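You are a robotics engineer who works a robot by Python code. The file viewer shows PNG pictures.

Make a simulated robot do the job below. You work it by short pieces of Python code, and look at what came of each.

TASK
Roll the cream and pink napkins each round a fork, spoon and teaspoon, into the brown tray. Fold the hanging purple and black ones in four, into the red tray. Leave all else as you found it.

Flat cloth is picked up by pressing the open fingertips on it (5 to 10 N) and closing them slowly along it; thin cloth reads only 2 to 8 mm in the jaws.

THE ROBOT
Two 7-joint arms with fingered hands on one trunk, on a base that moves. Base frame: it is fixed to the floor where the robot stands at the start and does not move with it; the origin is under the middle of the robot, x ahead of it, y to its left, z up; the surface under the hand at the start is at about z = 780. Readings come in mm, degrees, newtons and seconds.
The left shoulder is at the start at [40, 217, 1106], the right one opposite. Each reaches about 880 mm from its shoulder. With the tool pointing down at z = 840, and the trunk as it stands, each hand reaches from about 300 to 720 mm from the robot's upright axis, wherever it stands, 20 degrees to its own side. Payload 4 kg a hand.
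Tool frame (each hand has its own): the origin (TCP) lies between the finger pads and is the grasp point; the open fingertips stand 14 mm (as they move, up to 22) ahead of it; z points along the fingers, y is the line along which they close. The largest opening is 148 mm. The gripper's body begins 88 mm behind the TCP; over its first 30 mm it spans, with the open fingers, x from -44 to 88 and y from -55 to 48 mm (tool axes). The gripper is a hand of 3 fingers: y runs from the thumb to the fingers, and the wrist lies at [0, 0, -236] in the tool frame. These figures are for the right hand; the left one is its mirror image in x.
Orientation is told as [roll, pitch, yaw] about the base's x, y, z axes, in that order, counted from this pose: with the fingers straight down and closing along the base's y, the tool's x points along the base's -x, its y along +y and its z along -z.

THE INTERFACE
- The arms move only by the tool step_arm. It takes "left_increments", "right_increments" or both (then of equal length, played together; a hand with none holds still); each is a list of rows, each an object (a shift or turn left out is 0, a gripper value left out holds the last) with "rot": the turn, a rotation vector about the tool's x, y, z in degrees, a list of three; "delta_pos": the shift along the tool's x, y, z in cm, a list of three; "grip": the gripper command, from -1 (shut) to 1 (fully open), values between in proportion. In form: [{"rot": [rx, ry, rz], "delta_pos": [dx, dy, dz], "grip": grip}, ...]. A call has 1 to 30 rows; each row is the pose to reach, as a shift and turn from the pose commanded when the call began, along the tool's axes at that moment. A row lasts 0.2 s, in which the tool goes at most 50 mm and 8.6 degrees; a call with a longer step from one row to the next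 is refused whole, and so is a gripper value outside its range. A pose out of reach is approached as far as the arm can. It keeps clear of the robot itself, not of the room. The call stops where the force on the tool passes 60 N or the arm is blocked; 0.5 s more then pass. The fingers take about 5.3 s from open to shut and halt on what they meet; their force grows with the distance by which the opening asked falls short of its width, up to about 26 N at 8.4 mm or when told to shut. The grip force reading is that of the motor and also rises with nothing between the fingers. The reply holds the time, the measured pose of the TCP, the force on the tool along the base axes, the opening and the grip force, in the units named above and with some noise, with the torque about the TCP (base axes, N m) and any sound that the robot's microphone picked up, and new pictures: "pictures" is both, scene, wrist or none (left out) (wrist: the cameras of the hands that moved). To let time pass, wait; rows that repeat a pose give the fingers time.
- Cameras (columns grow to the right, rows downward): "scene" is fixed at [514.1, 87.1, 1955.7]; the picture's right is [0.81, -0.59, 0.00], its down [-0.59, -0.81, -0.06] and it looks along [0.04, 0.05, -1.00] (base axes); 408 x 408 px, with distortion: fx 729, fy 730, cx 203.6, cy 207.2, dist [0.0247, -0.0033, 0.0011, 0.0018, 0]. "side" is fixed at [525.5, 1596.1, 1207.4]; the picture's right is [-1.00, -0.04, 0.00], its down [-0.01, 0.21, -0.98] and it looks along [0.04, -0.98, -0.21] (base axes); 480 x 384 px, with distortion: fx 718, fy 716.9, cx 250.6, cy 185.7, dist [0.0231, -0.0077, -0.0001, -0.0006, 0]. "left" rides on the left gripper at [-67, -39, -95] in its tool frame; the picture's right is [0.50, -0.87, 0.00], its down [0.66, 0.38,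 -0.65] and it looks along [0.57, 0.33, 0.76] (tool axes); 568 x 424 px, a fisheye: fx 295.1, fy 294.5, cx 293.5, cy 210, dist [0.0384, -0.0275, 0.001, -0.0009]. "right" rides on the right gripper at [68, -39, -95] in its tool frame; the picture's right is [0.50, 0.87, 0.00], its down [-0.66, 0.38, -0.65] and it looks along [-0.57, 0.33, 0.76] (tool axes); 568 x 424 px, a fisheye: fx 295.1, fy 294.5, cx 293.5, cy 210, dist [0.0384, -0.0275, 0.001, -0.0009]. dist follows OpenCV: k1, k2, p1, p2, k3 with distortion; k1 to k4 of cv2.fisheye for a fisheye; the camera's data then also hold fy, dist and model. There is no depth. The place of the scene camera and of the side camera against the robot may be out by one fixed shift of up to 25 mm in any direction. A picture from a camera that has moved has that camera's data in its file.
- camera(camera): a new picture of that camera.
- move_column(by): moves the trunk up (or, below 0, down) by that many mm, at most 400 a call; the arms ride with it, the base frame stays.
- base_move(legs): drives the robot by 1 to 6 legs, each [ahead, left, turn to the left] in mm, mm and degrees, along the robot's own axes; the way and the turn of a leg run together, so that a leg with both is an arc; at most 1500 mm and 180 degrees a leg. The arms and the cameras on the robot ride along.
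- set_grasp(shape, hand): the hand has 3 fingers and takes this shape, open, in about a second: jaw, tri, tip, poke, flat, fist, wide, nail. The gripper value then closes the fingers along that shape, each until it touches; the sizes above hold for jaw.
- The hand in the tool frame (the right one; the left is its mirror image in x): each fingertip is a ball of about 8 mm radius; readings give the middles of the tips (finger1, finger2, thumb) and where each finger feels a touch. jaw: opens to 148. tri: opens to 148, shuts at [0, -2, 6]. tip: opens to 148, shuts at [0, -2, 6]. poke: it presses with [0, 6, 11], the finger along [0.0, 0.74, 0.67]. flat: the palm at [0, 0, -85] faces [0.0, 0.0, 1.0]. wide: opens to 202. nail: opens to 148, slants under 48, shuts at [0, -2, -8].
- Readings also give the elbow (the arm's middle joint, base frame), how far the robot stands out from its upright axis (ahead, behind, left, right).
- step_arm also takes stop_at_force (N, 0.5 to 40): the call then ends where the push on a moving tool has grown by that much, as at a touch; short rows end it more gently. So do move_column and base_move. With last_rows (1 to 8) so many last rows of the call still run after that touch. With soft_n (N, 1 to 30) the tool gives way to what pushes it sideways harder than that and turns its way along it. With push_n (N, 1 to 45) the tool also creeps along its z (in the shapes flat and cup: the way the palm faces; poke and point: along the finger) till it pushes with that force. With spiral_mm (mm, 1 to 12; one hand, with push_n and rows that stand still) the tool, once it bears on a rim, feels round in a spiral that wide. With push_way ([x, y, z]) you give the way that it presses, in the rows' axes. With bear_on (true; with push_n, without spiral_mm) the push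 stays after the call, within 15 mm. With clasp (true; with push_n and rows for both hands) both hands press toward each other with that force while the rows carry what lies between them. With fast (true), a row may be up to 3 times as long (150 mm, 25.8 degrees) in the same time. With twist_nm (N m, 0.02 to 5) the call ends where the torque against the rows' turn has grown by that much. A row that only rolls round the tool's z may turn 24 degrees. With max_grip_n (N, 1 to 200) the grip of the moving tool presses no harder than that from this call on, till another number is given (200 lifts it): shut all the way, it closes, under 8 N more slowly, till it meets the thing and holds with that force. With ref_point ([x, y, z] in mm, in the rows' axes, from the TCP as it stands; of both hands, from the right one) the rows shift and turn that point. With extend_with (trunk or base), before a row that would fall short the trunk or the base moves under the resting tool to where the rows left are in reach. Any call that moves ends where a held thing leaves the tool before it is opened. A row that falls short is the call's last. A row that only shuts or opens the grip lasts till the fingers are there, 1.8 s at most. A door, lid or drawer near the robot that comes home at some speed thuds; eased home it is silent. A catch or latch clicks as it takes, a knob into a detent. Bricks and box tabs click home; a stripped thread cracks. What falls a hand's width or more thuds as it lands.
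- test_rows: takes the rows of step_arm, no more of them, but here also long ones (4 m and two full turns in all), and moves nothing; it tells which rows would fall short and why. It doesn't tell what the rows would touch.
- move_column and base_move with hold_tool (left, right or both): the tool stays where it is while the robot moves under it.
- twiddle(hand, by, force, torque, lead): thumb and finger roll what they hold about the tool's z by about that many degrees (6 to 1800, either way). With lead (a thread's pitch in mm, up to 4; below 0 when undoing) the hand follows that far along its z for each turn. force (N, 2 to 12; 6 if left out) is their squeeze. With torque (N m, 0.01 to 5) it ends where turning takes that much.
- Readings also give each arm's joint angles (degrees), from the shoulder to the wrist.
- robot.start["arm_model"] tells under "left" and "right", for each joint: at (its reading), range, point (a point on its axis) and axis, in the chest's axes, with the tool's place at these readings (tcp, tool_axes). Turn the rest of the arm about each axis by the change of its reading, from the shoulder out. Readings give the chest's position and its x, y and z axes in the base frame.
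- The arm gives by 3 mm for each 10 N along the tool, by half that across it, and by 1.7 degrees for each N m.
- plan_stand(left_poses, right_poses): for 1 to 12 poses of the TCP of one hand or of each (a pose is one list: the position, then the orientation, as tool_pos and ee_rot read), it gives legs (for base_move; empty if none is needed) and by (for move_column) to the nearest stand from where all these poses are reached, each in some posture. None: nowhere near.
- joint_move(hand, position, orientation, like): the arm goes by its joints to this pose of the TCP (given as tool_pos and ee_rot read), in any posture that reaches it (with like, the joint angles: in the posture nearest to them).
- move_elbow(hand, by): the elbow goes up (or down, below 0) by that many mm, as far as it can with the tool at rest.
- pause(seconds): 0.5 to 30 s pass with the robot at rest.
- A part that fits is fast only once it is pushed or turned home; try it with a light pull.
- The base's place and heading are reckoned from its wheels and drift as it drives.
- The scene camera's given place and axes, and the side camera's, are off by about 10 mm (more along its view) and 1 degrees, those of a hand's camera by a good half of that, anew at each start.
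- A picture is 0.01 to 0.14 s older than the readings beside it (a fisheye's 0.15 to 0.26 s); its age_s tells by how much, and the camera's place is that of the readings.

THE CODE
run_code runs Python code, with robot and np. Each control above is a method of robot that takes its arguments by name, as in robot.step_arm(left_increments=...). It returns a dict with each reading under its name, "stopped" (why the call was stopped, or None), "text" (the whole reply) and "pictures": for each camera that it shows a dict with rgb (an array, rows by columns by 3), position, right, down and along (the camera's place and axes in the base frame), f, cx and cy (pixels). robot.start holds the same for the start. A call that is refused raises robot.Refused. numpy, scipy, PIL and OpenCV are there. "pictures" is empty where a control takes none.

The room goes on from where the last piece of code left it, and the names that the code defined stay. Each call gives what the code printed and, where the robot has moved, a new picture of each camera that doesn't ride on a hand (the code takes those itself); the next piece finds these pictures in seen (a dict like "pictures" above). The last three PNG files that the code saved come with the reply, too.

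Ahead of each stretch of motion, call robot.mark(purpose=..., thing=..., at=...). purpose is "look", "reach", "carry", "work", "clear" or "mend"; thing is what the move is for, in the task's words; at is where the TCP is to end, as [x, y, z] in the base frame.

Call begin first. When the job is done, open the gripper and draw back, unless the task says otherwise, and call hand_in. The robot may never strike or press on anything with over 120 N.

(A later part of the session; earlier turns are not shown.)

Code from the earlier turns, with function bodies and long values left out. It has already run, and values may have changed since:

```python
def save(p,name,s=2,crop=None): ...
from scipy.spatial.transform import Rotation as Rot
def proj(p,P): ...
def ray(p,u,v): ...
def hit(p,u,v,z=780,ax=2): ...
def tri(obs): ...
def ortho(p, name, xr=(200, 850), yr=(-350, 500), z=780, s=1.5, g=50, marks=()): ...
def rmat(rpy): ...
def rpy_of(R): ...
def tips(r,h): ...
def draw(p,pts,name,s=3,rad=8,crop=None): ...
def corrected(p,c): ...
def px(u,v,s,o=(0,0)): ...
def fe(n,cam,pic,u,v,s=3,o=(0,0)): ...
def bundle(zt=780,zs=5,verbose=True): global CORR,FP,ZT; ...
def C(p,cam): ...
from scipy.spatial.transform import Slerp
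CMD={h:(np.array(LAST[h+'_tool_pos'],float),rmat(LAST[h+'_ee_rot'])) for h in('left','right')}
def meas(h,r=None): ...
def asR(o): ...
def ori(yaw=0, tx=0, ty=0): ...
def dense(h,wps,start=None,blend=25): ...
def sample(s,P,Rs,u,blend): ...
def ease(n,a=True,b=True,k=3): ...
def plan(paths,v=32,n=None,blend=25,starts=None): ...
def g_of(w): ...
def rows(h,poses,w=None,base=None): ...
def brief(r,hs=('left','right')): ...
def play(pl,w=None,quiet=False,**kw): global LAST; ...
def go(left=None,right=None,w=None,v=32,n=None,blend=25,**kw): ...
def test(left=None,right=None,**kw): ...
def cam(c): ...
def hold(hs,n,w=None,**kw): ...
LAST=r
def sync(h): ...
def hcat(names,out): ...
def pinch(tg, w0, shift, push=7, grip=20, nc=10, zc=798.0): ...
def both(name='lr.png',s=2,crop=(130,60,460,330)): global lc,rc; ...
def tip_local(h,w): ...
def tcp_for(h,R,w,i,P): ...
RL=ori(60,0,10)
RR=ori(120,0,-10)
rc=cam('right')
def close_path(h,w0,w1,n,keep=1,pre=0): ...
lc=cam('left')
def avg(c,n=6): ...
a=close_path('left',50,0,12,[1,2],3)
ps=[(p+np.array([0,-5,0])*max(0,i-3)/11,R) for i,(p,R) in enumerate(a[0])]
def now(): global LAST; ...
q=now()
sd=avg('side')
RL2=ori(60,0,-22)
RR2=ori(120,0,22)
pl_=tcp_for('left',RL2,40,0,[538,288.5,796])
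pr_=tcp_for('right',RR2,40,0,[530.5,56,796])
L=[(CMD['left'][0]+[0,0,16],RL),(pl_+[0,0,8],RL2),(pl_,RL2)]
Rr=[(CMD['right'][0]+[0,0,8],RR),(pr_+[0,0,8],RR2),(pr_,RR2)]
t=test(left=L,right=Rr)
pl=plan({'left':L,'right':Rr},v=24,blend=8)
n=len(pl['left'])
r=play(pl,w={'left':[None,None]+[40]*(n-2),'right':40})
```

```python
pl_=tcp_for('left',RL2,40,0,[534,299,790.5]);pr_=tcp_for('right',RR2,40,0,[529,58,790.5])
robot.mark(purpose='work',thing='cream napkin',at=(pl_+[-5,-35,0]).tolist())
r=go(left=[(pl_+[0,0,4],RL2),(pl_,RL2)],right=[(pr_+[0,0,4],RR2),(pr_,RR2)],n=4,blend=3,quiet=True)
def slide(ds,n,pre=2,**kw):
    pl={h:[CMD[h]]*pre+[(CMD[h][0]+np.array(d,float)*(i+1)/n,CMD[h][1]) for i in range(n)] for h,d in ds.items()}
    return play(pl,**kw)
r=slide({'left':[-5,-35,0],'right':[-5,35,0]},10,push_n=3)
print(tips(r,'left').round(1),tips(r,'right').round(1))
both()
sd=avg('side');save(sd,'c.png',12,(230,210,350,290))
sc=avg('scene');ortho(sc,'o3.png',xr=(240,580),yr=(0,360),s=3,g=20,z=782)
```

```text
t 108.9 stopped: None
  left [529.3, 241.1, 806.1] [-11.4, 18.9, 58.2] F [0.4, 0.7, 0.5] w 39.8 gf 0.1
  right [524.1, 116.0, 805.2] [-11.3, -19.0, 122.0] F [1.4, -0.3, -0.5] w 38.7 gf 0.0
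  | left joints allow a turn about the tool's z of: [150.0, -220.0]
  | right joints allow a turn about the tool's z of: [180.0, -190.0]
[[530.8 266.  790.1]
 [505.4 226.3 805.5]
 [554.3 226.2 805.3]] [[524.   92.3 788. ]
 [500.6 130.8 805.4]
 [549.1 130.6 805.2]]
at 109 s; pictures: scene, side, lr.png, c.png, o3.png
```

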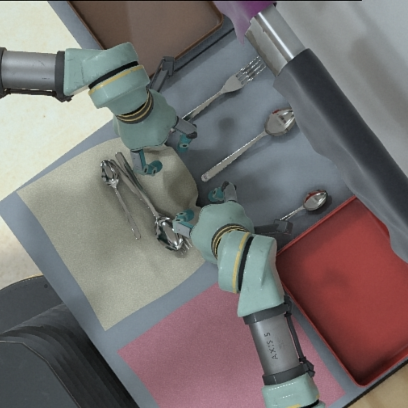

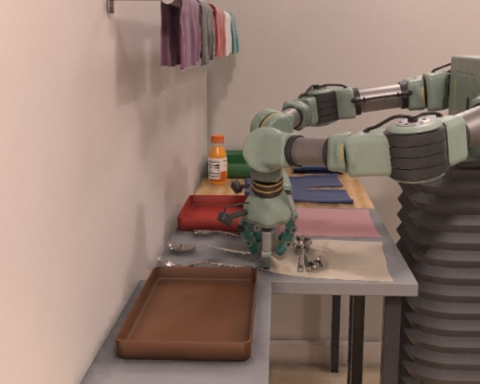

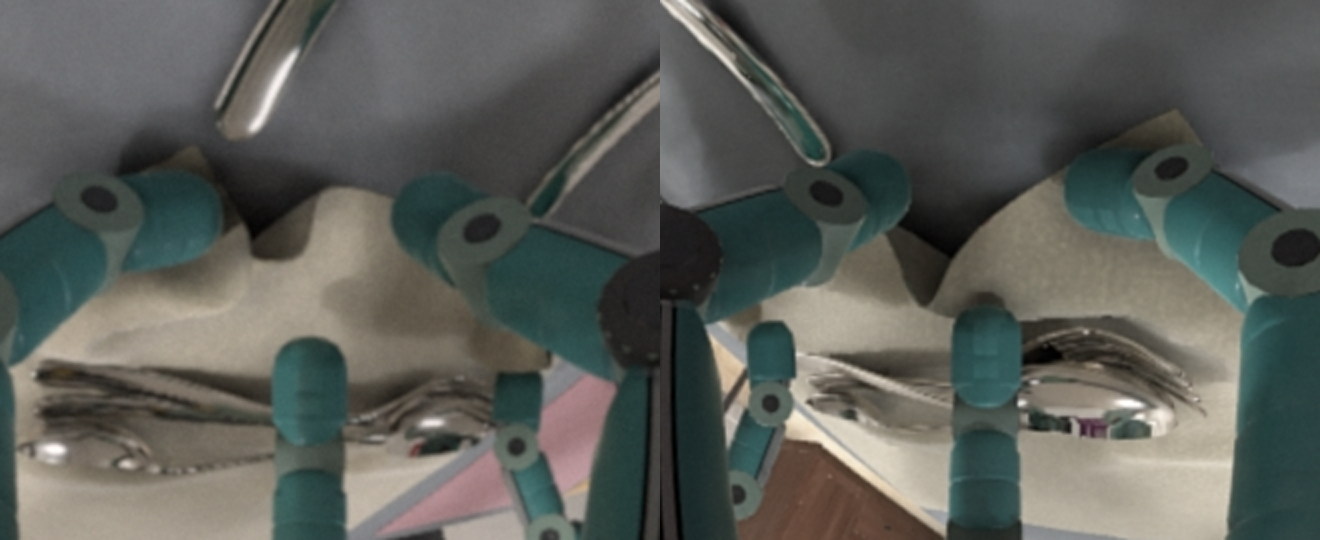

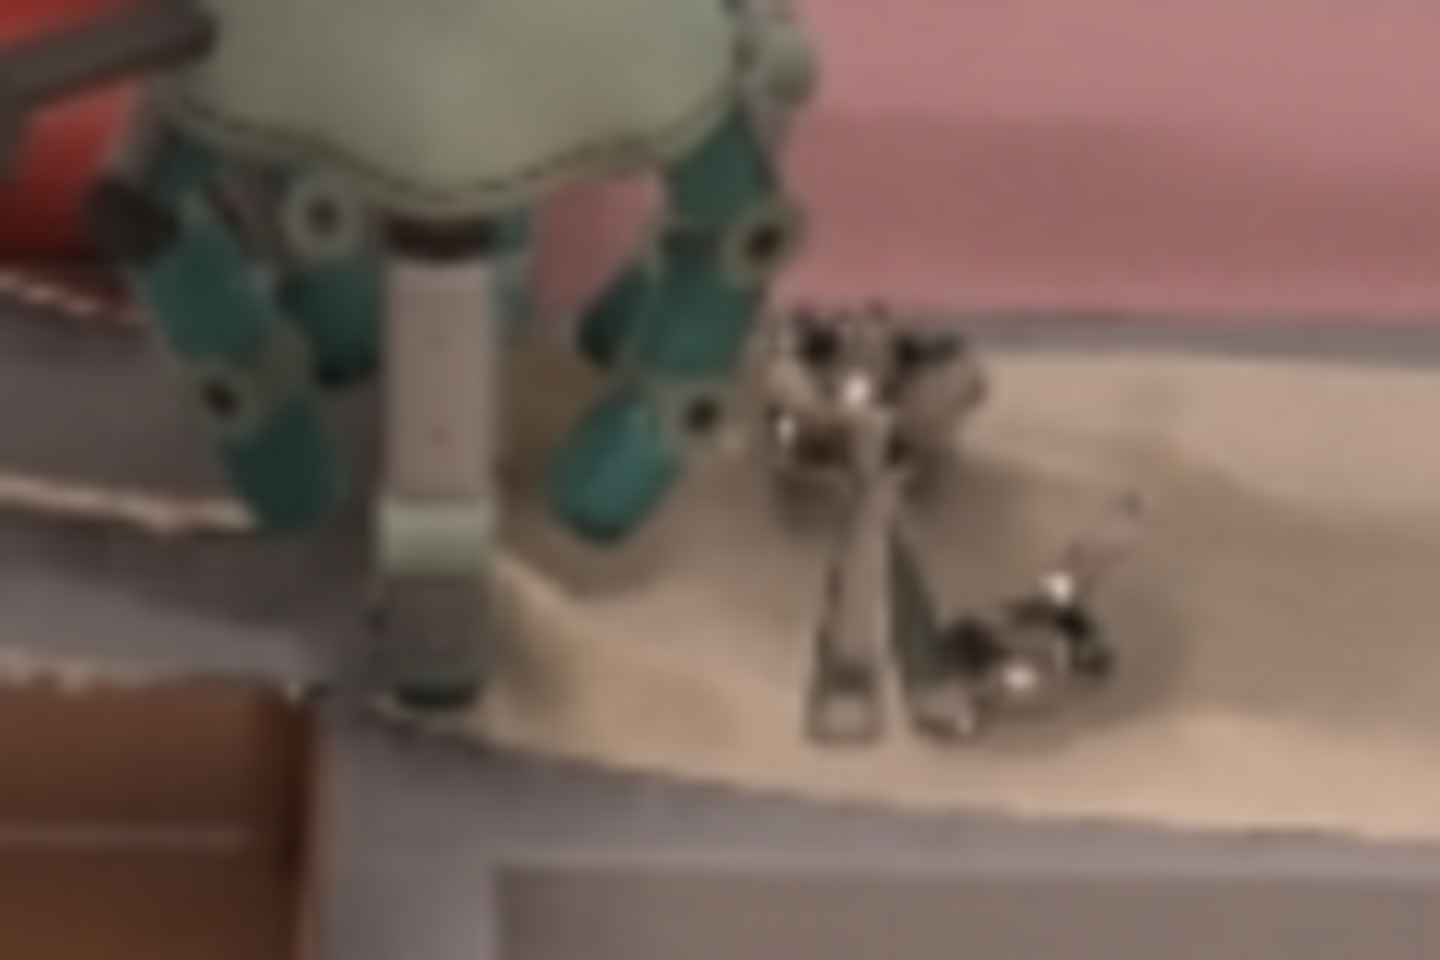

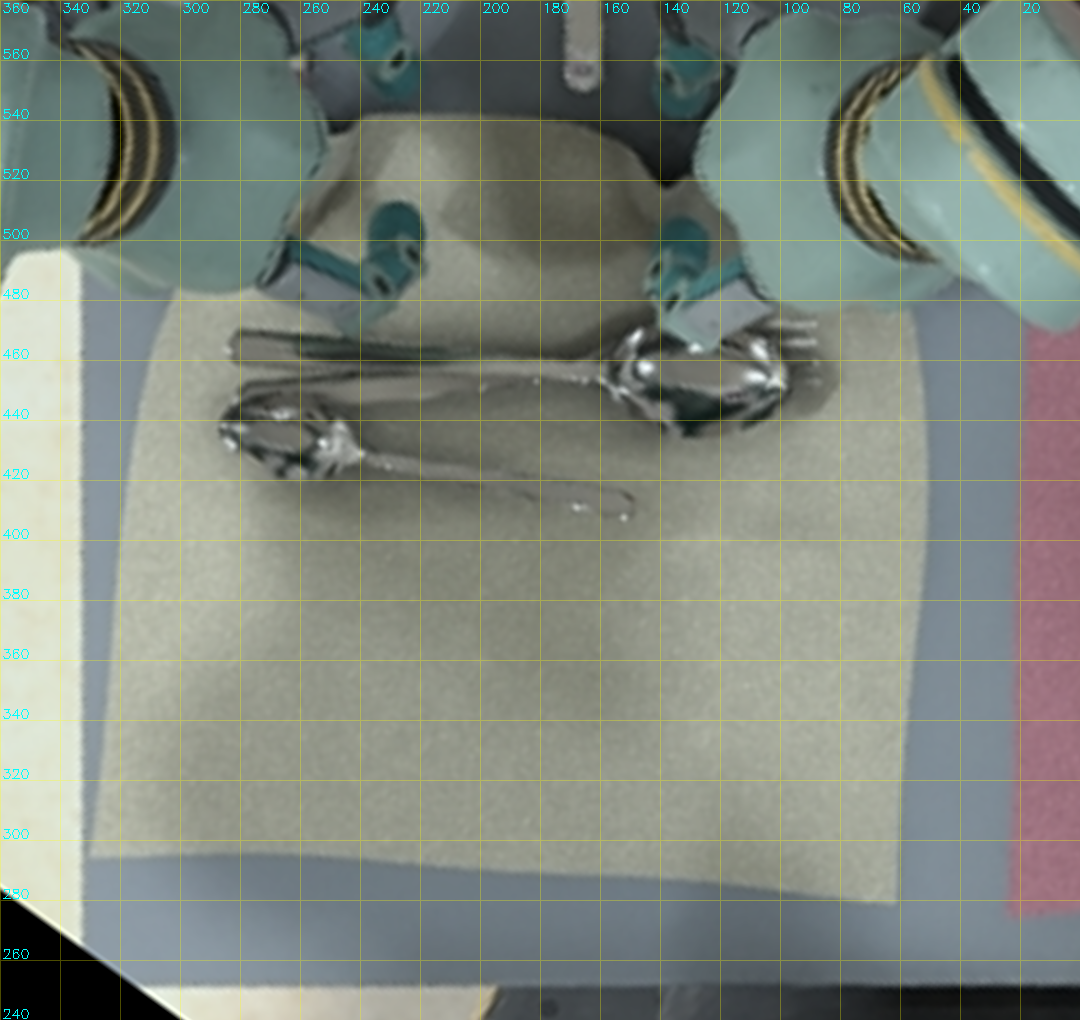

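```python
def lean(yaw,tilt,az):
    # fingers point down and, by tilt degrees, toward azimuth az
    return ori(yaw,tilt*np.cos(np.radians(az)),tilt*np.sin(np.radians(az)))
def about_tip(h,i,keys,ns):
    # keys: list of (tip position, R, opening); ns rows between keys
    ps=[];ws=[]
    for (P0,Ra,w0),(P1,Rb,w1),n in zip(keys[:-1],keys[1:],ns):
        sl=Slerp([0,1],Rot.from_matrix([Ra,Rb]))
        for k in range(n):
            t=(k+1)/n;R=sl(t).as_matrix();w=w0+(w1-w0)*t
            ps.append((tcp_for(h,R,w,i,np.array(P0)*(1-t)+np.array(P1)*t),R));ws.append(w)
    return ps,ws
P0=CMD['left'][0]+CMD['left'][1]@tip_local('left',40)[0];print(P0)
robot.mark(purpose='work',thing='cream napkin',at=[522,259,797])
ps,ws=about_tip('left',0,[(P0,CMD['left'][1],40),(P0,lean(28,18,-122),40),(P0+[-3,0,0],lean(28,12,-122),0)],[6,10])
r=play({'left':ps+[ps[-1]]*2},{'left':[None]*6+ws[6:]+[0,0]})
print(tips(r,'left').round(1),r['left_fingertips'])
both()
sd=avg('side');save(sd,'c.png',12,(230,210,350,290))
```

```text
[529.2571313  264.54480892 790.17532304]
t 113.4 stopped: None
  left [522.8, 258.2, 797.3] [-6.0, 10.4, 27.3] F [-0.4, -0.6, 0.3] w 14.0 gf 26.2
  | left joints allow a turn about the tool's z of: [120.0, -250.0]
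[[525.5 264.2 793.7]
 [517.3 254.  798.3]
 [527.3 251.5 796.3]] [[-5.7, 4.4, 2.2], [6.9, -1.2, 0.4], [-1.1, -7.9, 1.7]]
at 113 s; pictures: scene, side, lr.png, c.png
```

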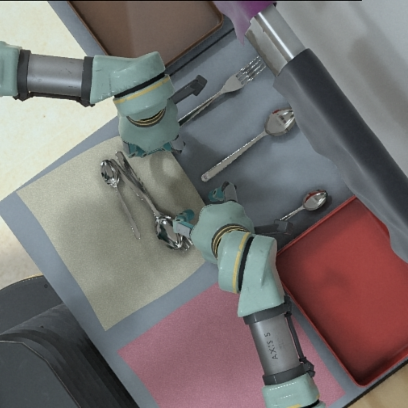

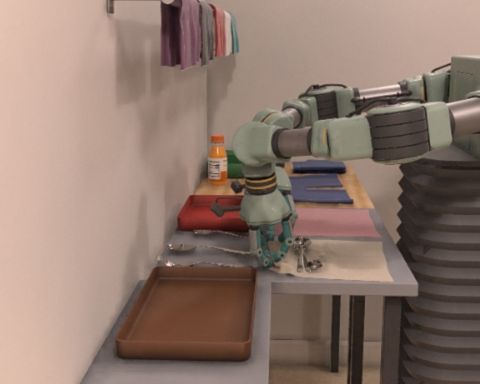

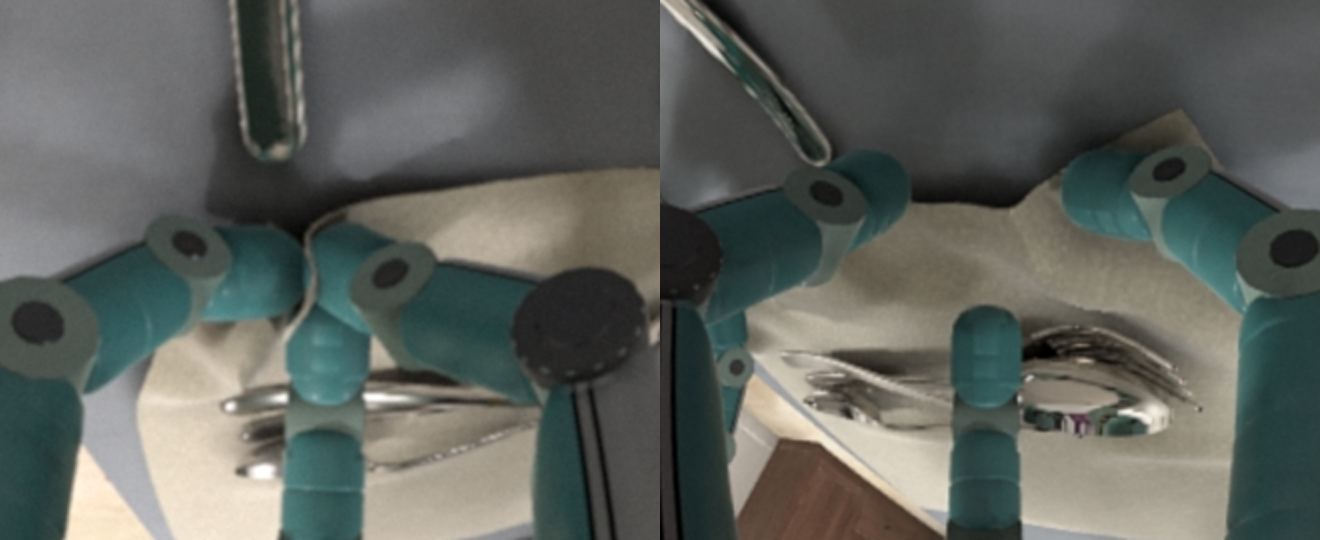

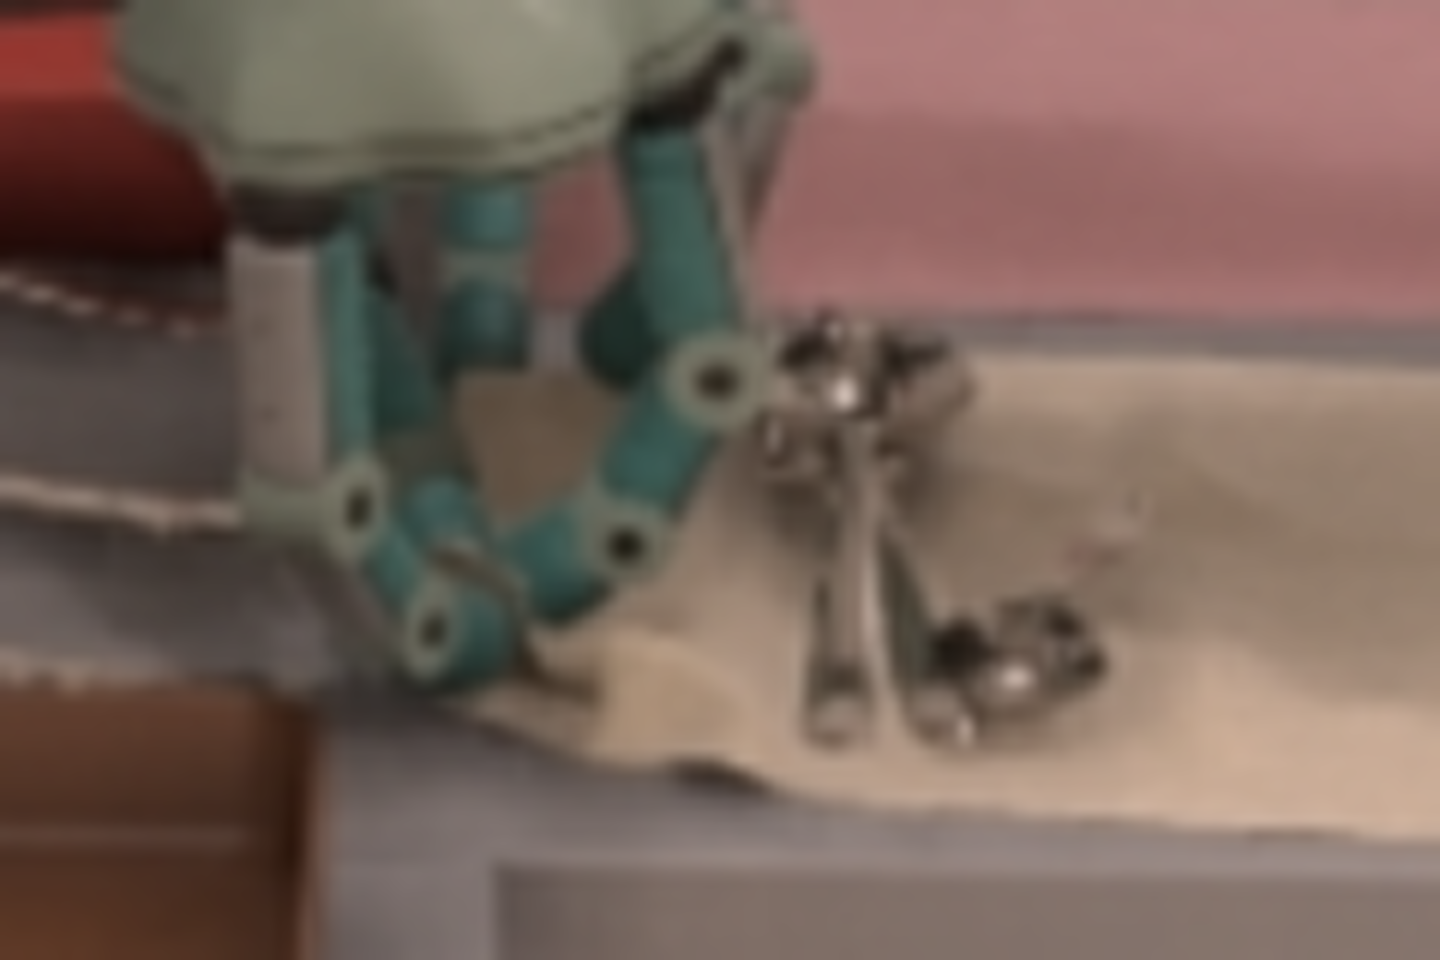

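```python
robot.mark(purpose='work',thing='cream napkin',at=[520,138,805])
r=slide({'right':[-4,22,0]},7,pre=1,push_n=3)
print(tips(r,'right').round(1))
both()
sc=avg('scene');ortho(sc,'o3.png',xr=(400,580),yr=(40,320),s=4,g=20,z=795,marks=np.vstack([tips(r,'left'),tips(r,'right')]))
```

```text
t 115.4 stopped: None
  right [520.6, 137.9, 804.7] [-11.3, -18.9, 122.0] F [1.7, -0.9, 0.7] w 39.5 gf 0.1
  | right joints allow a turn about the tool's z of: [180.0, -190.0]
[[519.5 112.8 788. ]
 [497.1 152.7 804.9]
 [545.6 152.5 804.7]]
at 115 s; pictures: scene, side, lr.png, o3.png
```

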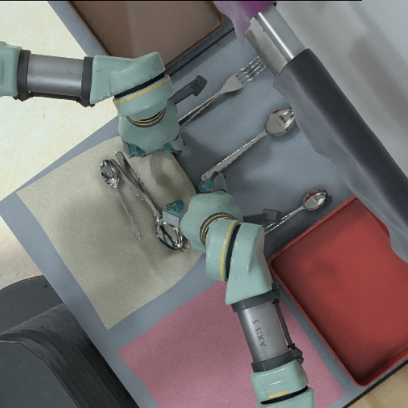

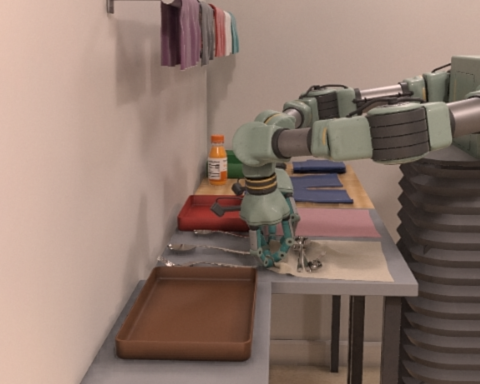

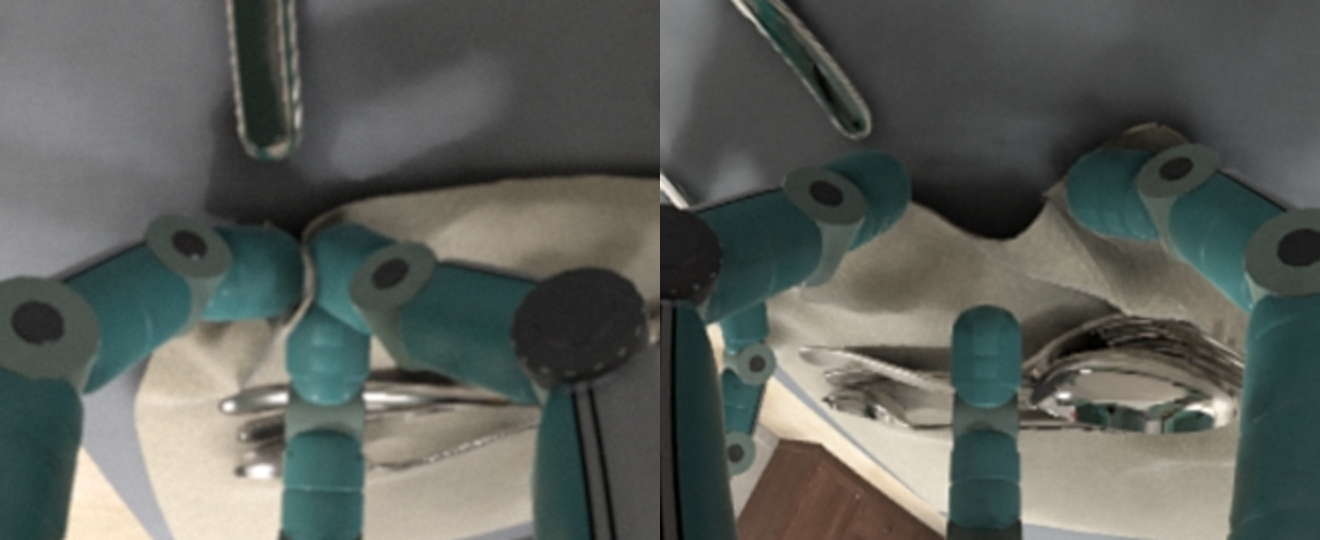

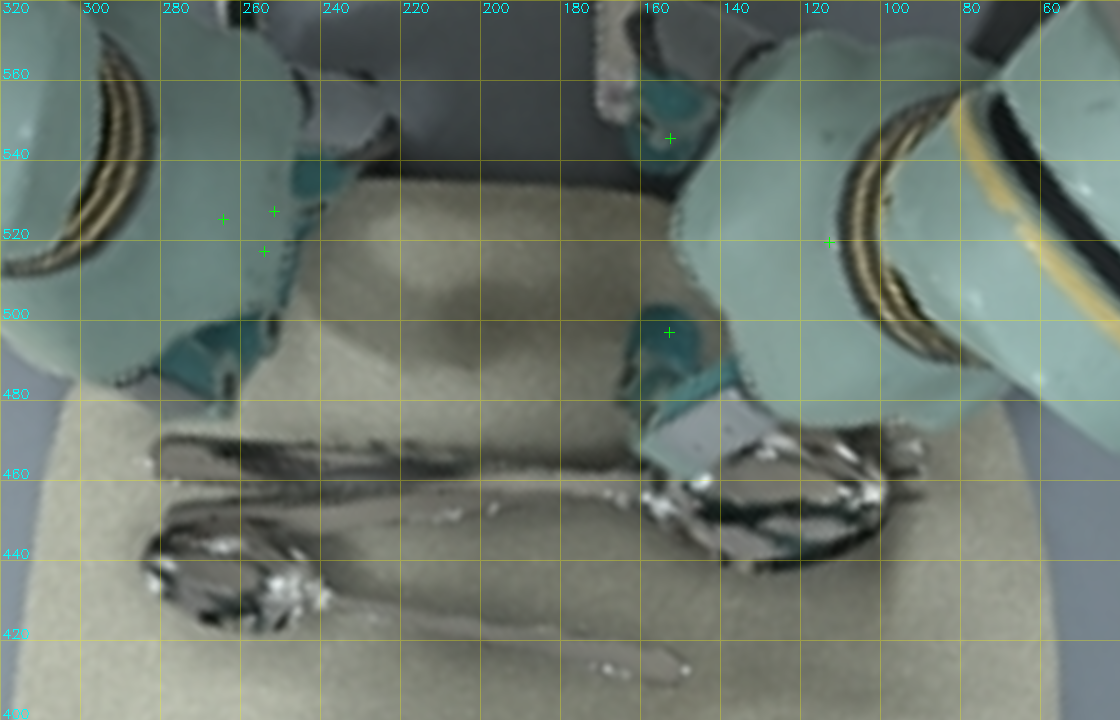

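```python
P0=CMD['right'][0]+CMD['right'][1]@tip_local('right',40)[0];P0[2]=790;print(P0)
robot.mark(purpose='work',thing='cream napkin',at=[513,122,797])
ps,ws=about_tip('right',0,[(P0,CMD['right'][1],40),(P0,lean(148,18,118),40),(P0+[-3,2,0],lean(148,12,118),0)],[6,10])
t=test(right=[ps[5],ps[-1]]);assert t.startswith('every')
r=play({'right':ps+[ps[-1]]*2},{'right':[None]*6+ws[6:]+[0,0]})
print(tips(r,'right').round(1),r['right_fingertips'])
both()
sd=avg('side');save(sd,'c.png',12,(230,210,350,290))
```

```text
[520.62994214 114.44127832 790.        ]
every row is in reach
right fingertips at the last pose, as now bent (base frame): [[527.0, 98.0, 785.0], [486.0, 124.0, 794.0], [529.0, 147.0, 794.0]]
t 119.3 stopped: None
  right [514.4, 125.0, 797.2] [-6.5, -10.5, 148.6] F [0.3, 6.8, 0.0] w 17.9 gf 25.7
  | right joints allow a turn about the tool's z of: [210.0, -150.0]
[[518.6 120.5 795.1]
 [506.6 127.5 797. ]
 [520.2 134.4 795.9]] [[6.2, 1.8, 0.8], [-7.8, 2.1, 1.4], [0.3, -10.8, 2.5]]
at 119 s; pictures: scene, side, lr.png, c.png
```

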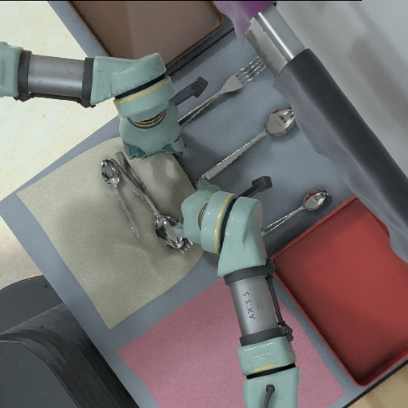

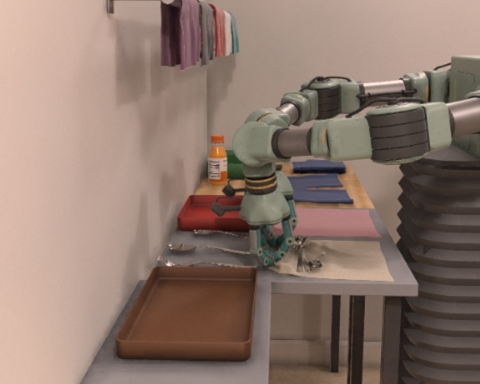

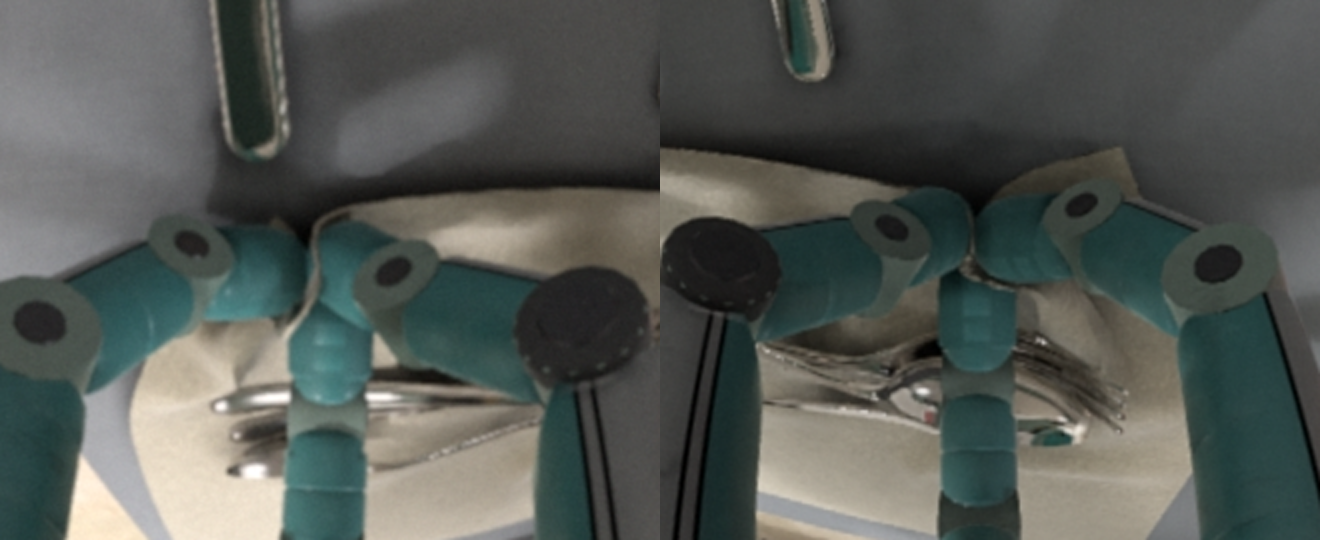

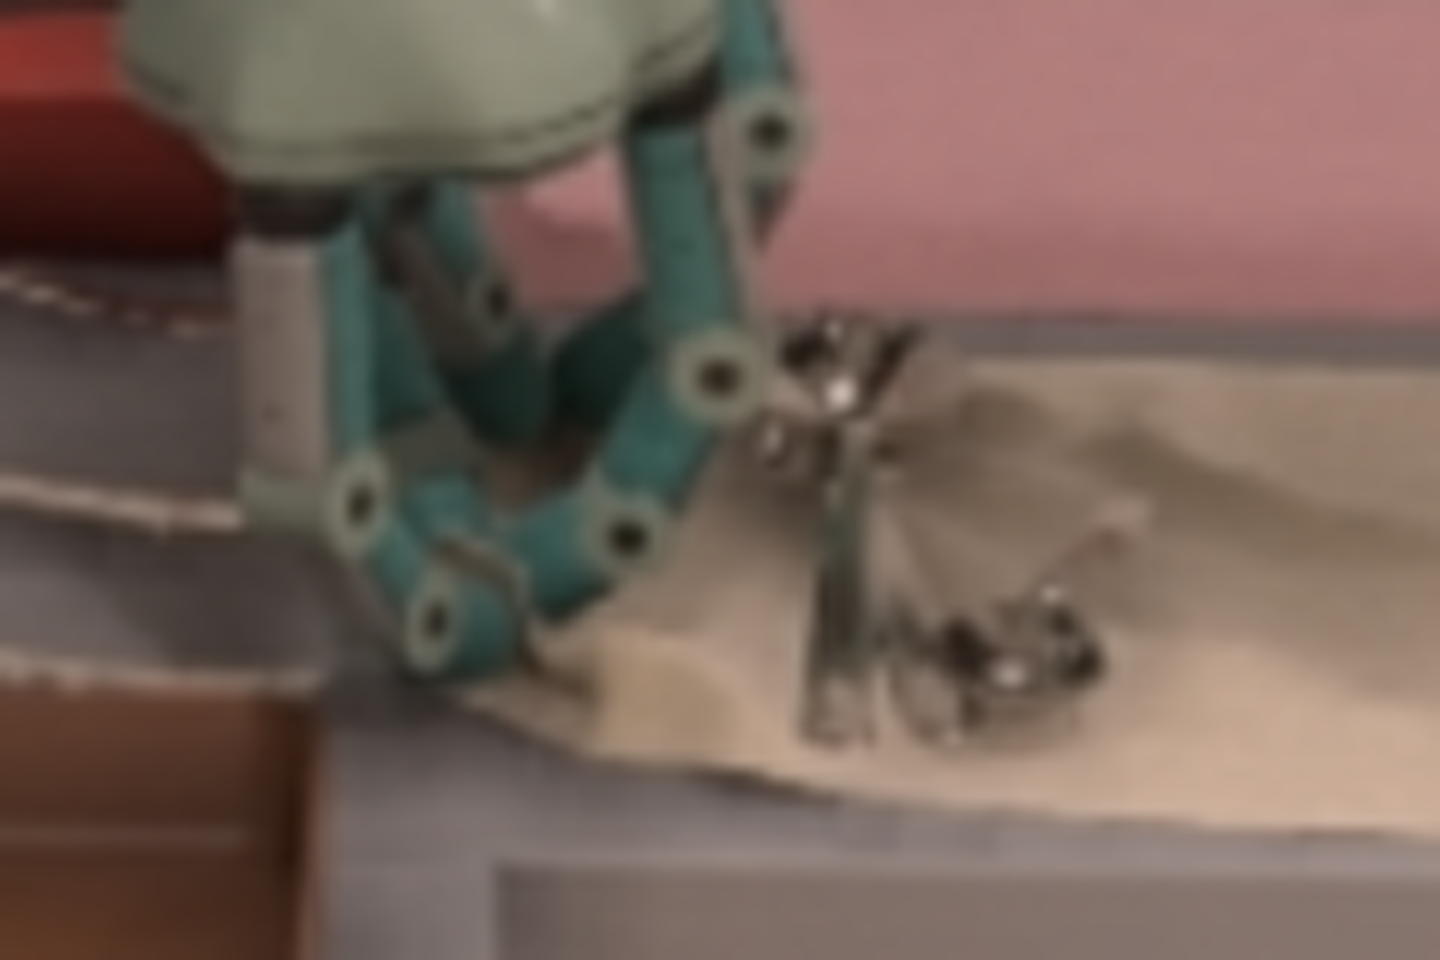

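```python
def rotx(R,tx): return Rot.from_rotvec(np.radians([0,-tx,0])).as_matrix()@R
RLa=CMD['left'][1];RRa=CMD['right'][1]
robot.mark(purpose='work',thing='cream napkin',at=[462,256,842])
r=go(left=[([515,256,815],RLa),([492,256,836],rotx(RLa,5)),([462,256,843],rotx(RLa,10))],
     right=[([509,128,815],RRa),([490,128,836],rotx(RRa,5)),([462,128,843],rotx(RRa,10))],v=12,blend=8)
both(crop=(60,20,530,380),s=1.5)
sd=avg('side');save(sd,'c.png',10,(250,200,390,290))
sc=avg('scene');ortho(sc,'o3.png',xr=(240,580),yr=(0,360),s=3,g=20,z=790)
```

```text
t 121.8 stopped: None
  left [461.8, 255.2, 842.7] [-10.5, 1.7, 26.7] F [0.3, -1.8, 0.3] w 14.0 gf 26.0
  right [461.9, 128.8, 842.3] [-11.6, -1.8, 149.1] F [1.8, 1.7, -0.1] w 17.2 gf 26.5
  | left joints allow a turn about the tool's z of: [140.0, -240.0]
  | right joints allow a turn about the tool's z of: [190.0, -180.0]
at 122 s; pictures: scene, side, lr.png, c.png, o3.png
```

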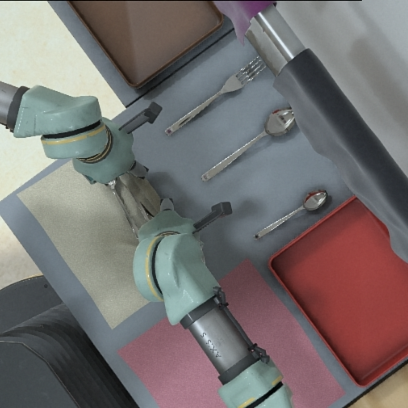

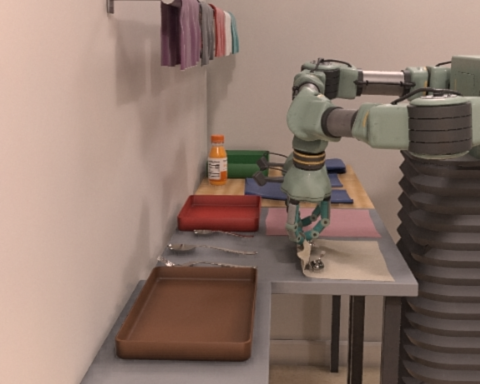

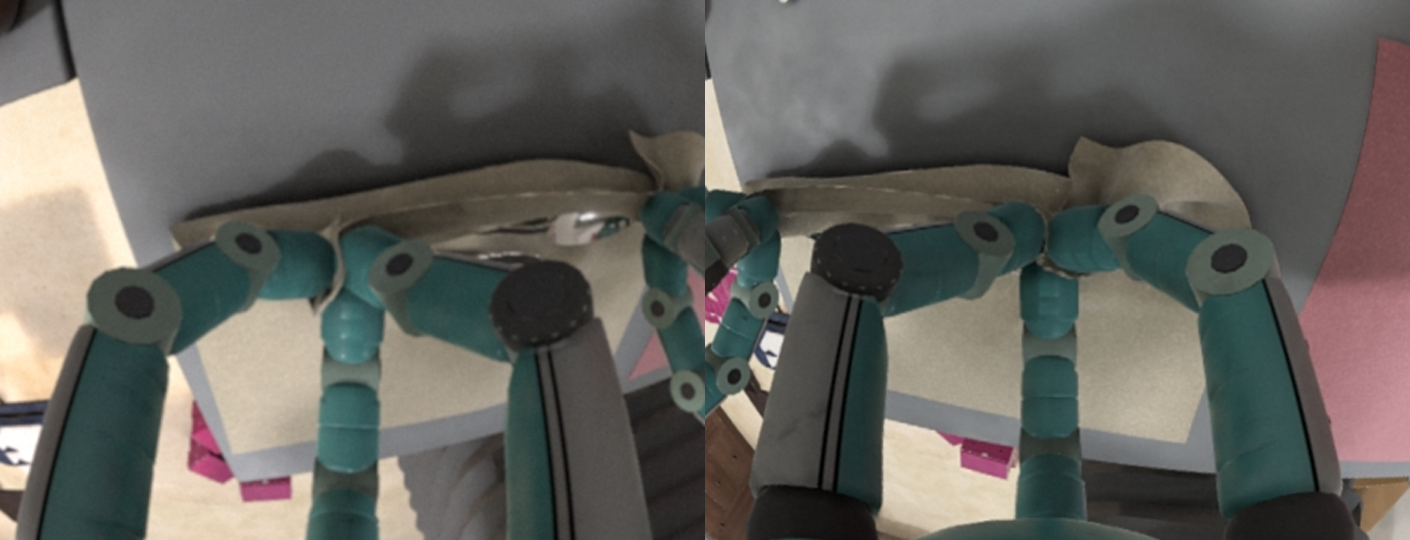

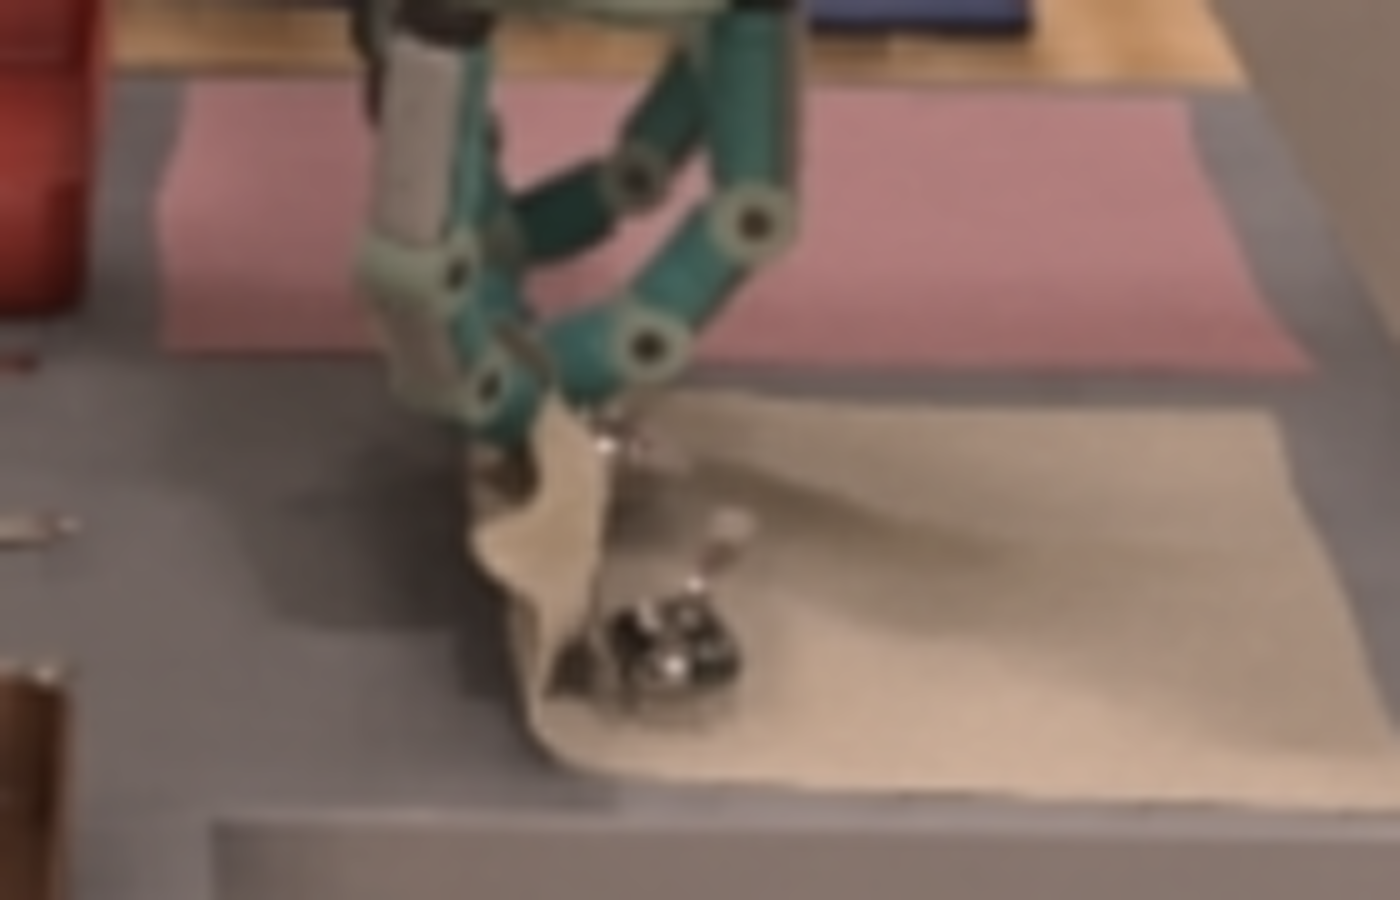

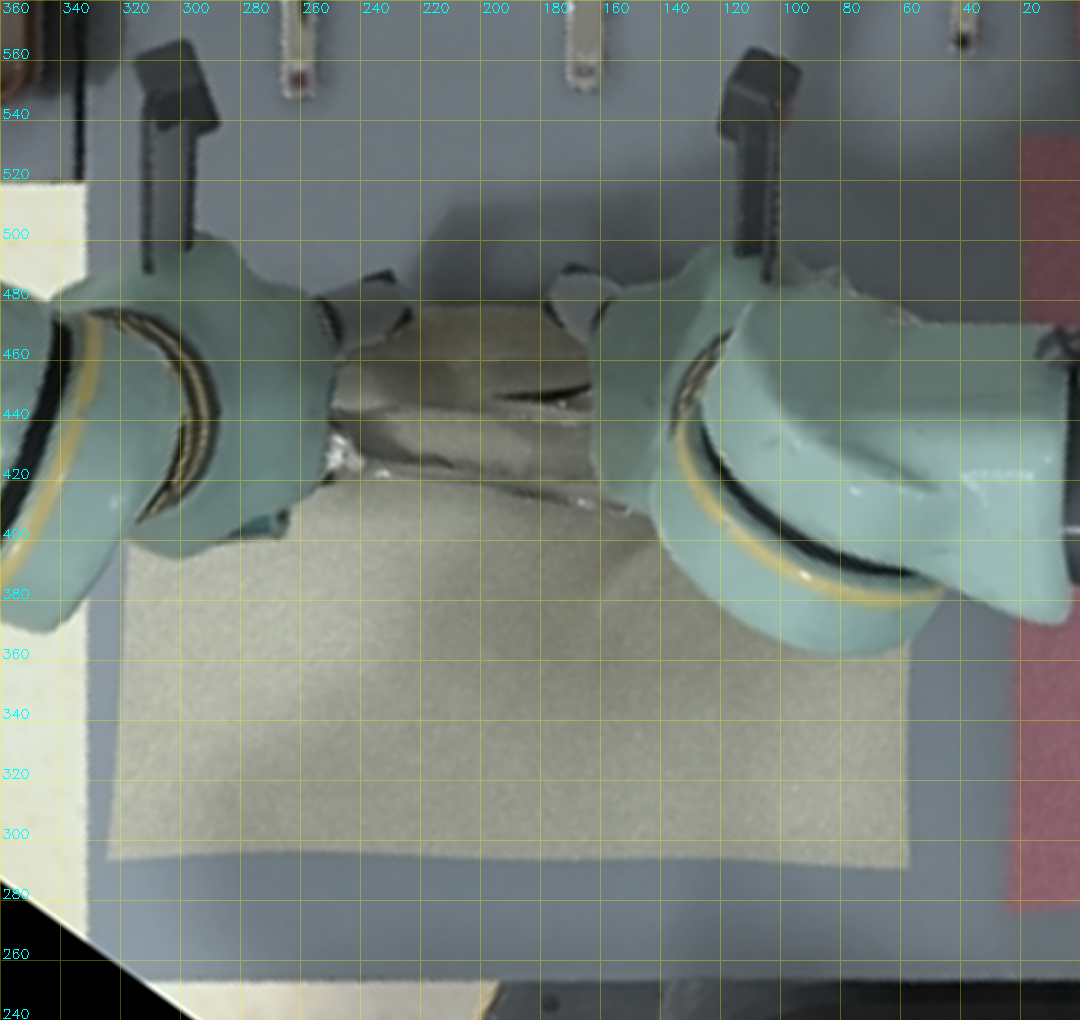

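```python
robot.mark(purpose='work',thing='cream napkin',at=[406,255,816])
r=go(left=[([435,255.5,842],rotx(RLa,15)),([415,255.5,830],rotx(RLa,18)),([406,255.5,816],rotx(RLa,20))],
     right=[([435,128.5,842],rotx(RRa,15)),([415,128.5,830],rotx(RRa,18)),([406,128.5,816],rotx(RRa,20))],v=11,blend=8)
both(crop=(60,20,530,380),s=1.5)
sd=avg('side');save(sd,'c.png',10,(270,200,410,290))
sc=avg('scene');ortho(sc,'o3.png',xr=(240,520),yr=(0,360),s=3,g=20,z=795)
```

```text
t 124.3 stopped: None
  left [405.9, 254.5, 816.3] [-15.2, -7.3, 27.0] F [0.2, -0.9, 1.2] w 14.0 gf 26.0
  right [406.0, 129.5, 815.9] [-16.5, 6.6, 149.0] F [2.3, 1.5, 0.6] w 17.2 gf 26.1
  | left joints allow a turn about the tool's z of: [170.0, -230.0]
  | right joints allow a turn about the tool's z of: [170.0, -230.0]
at 124 s; pictures: scene, side, lr.png, c.png, o3.png
```

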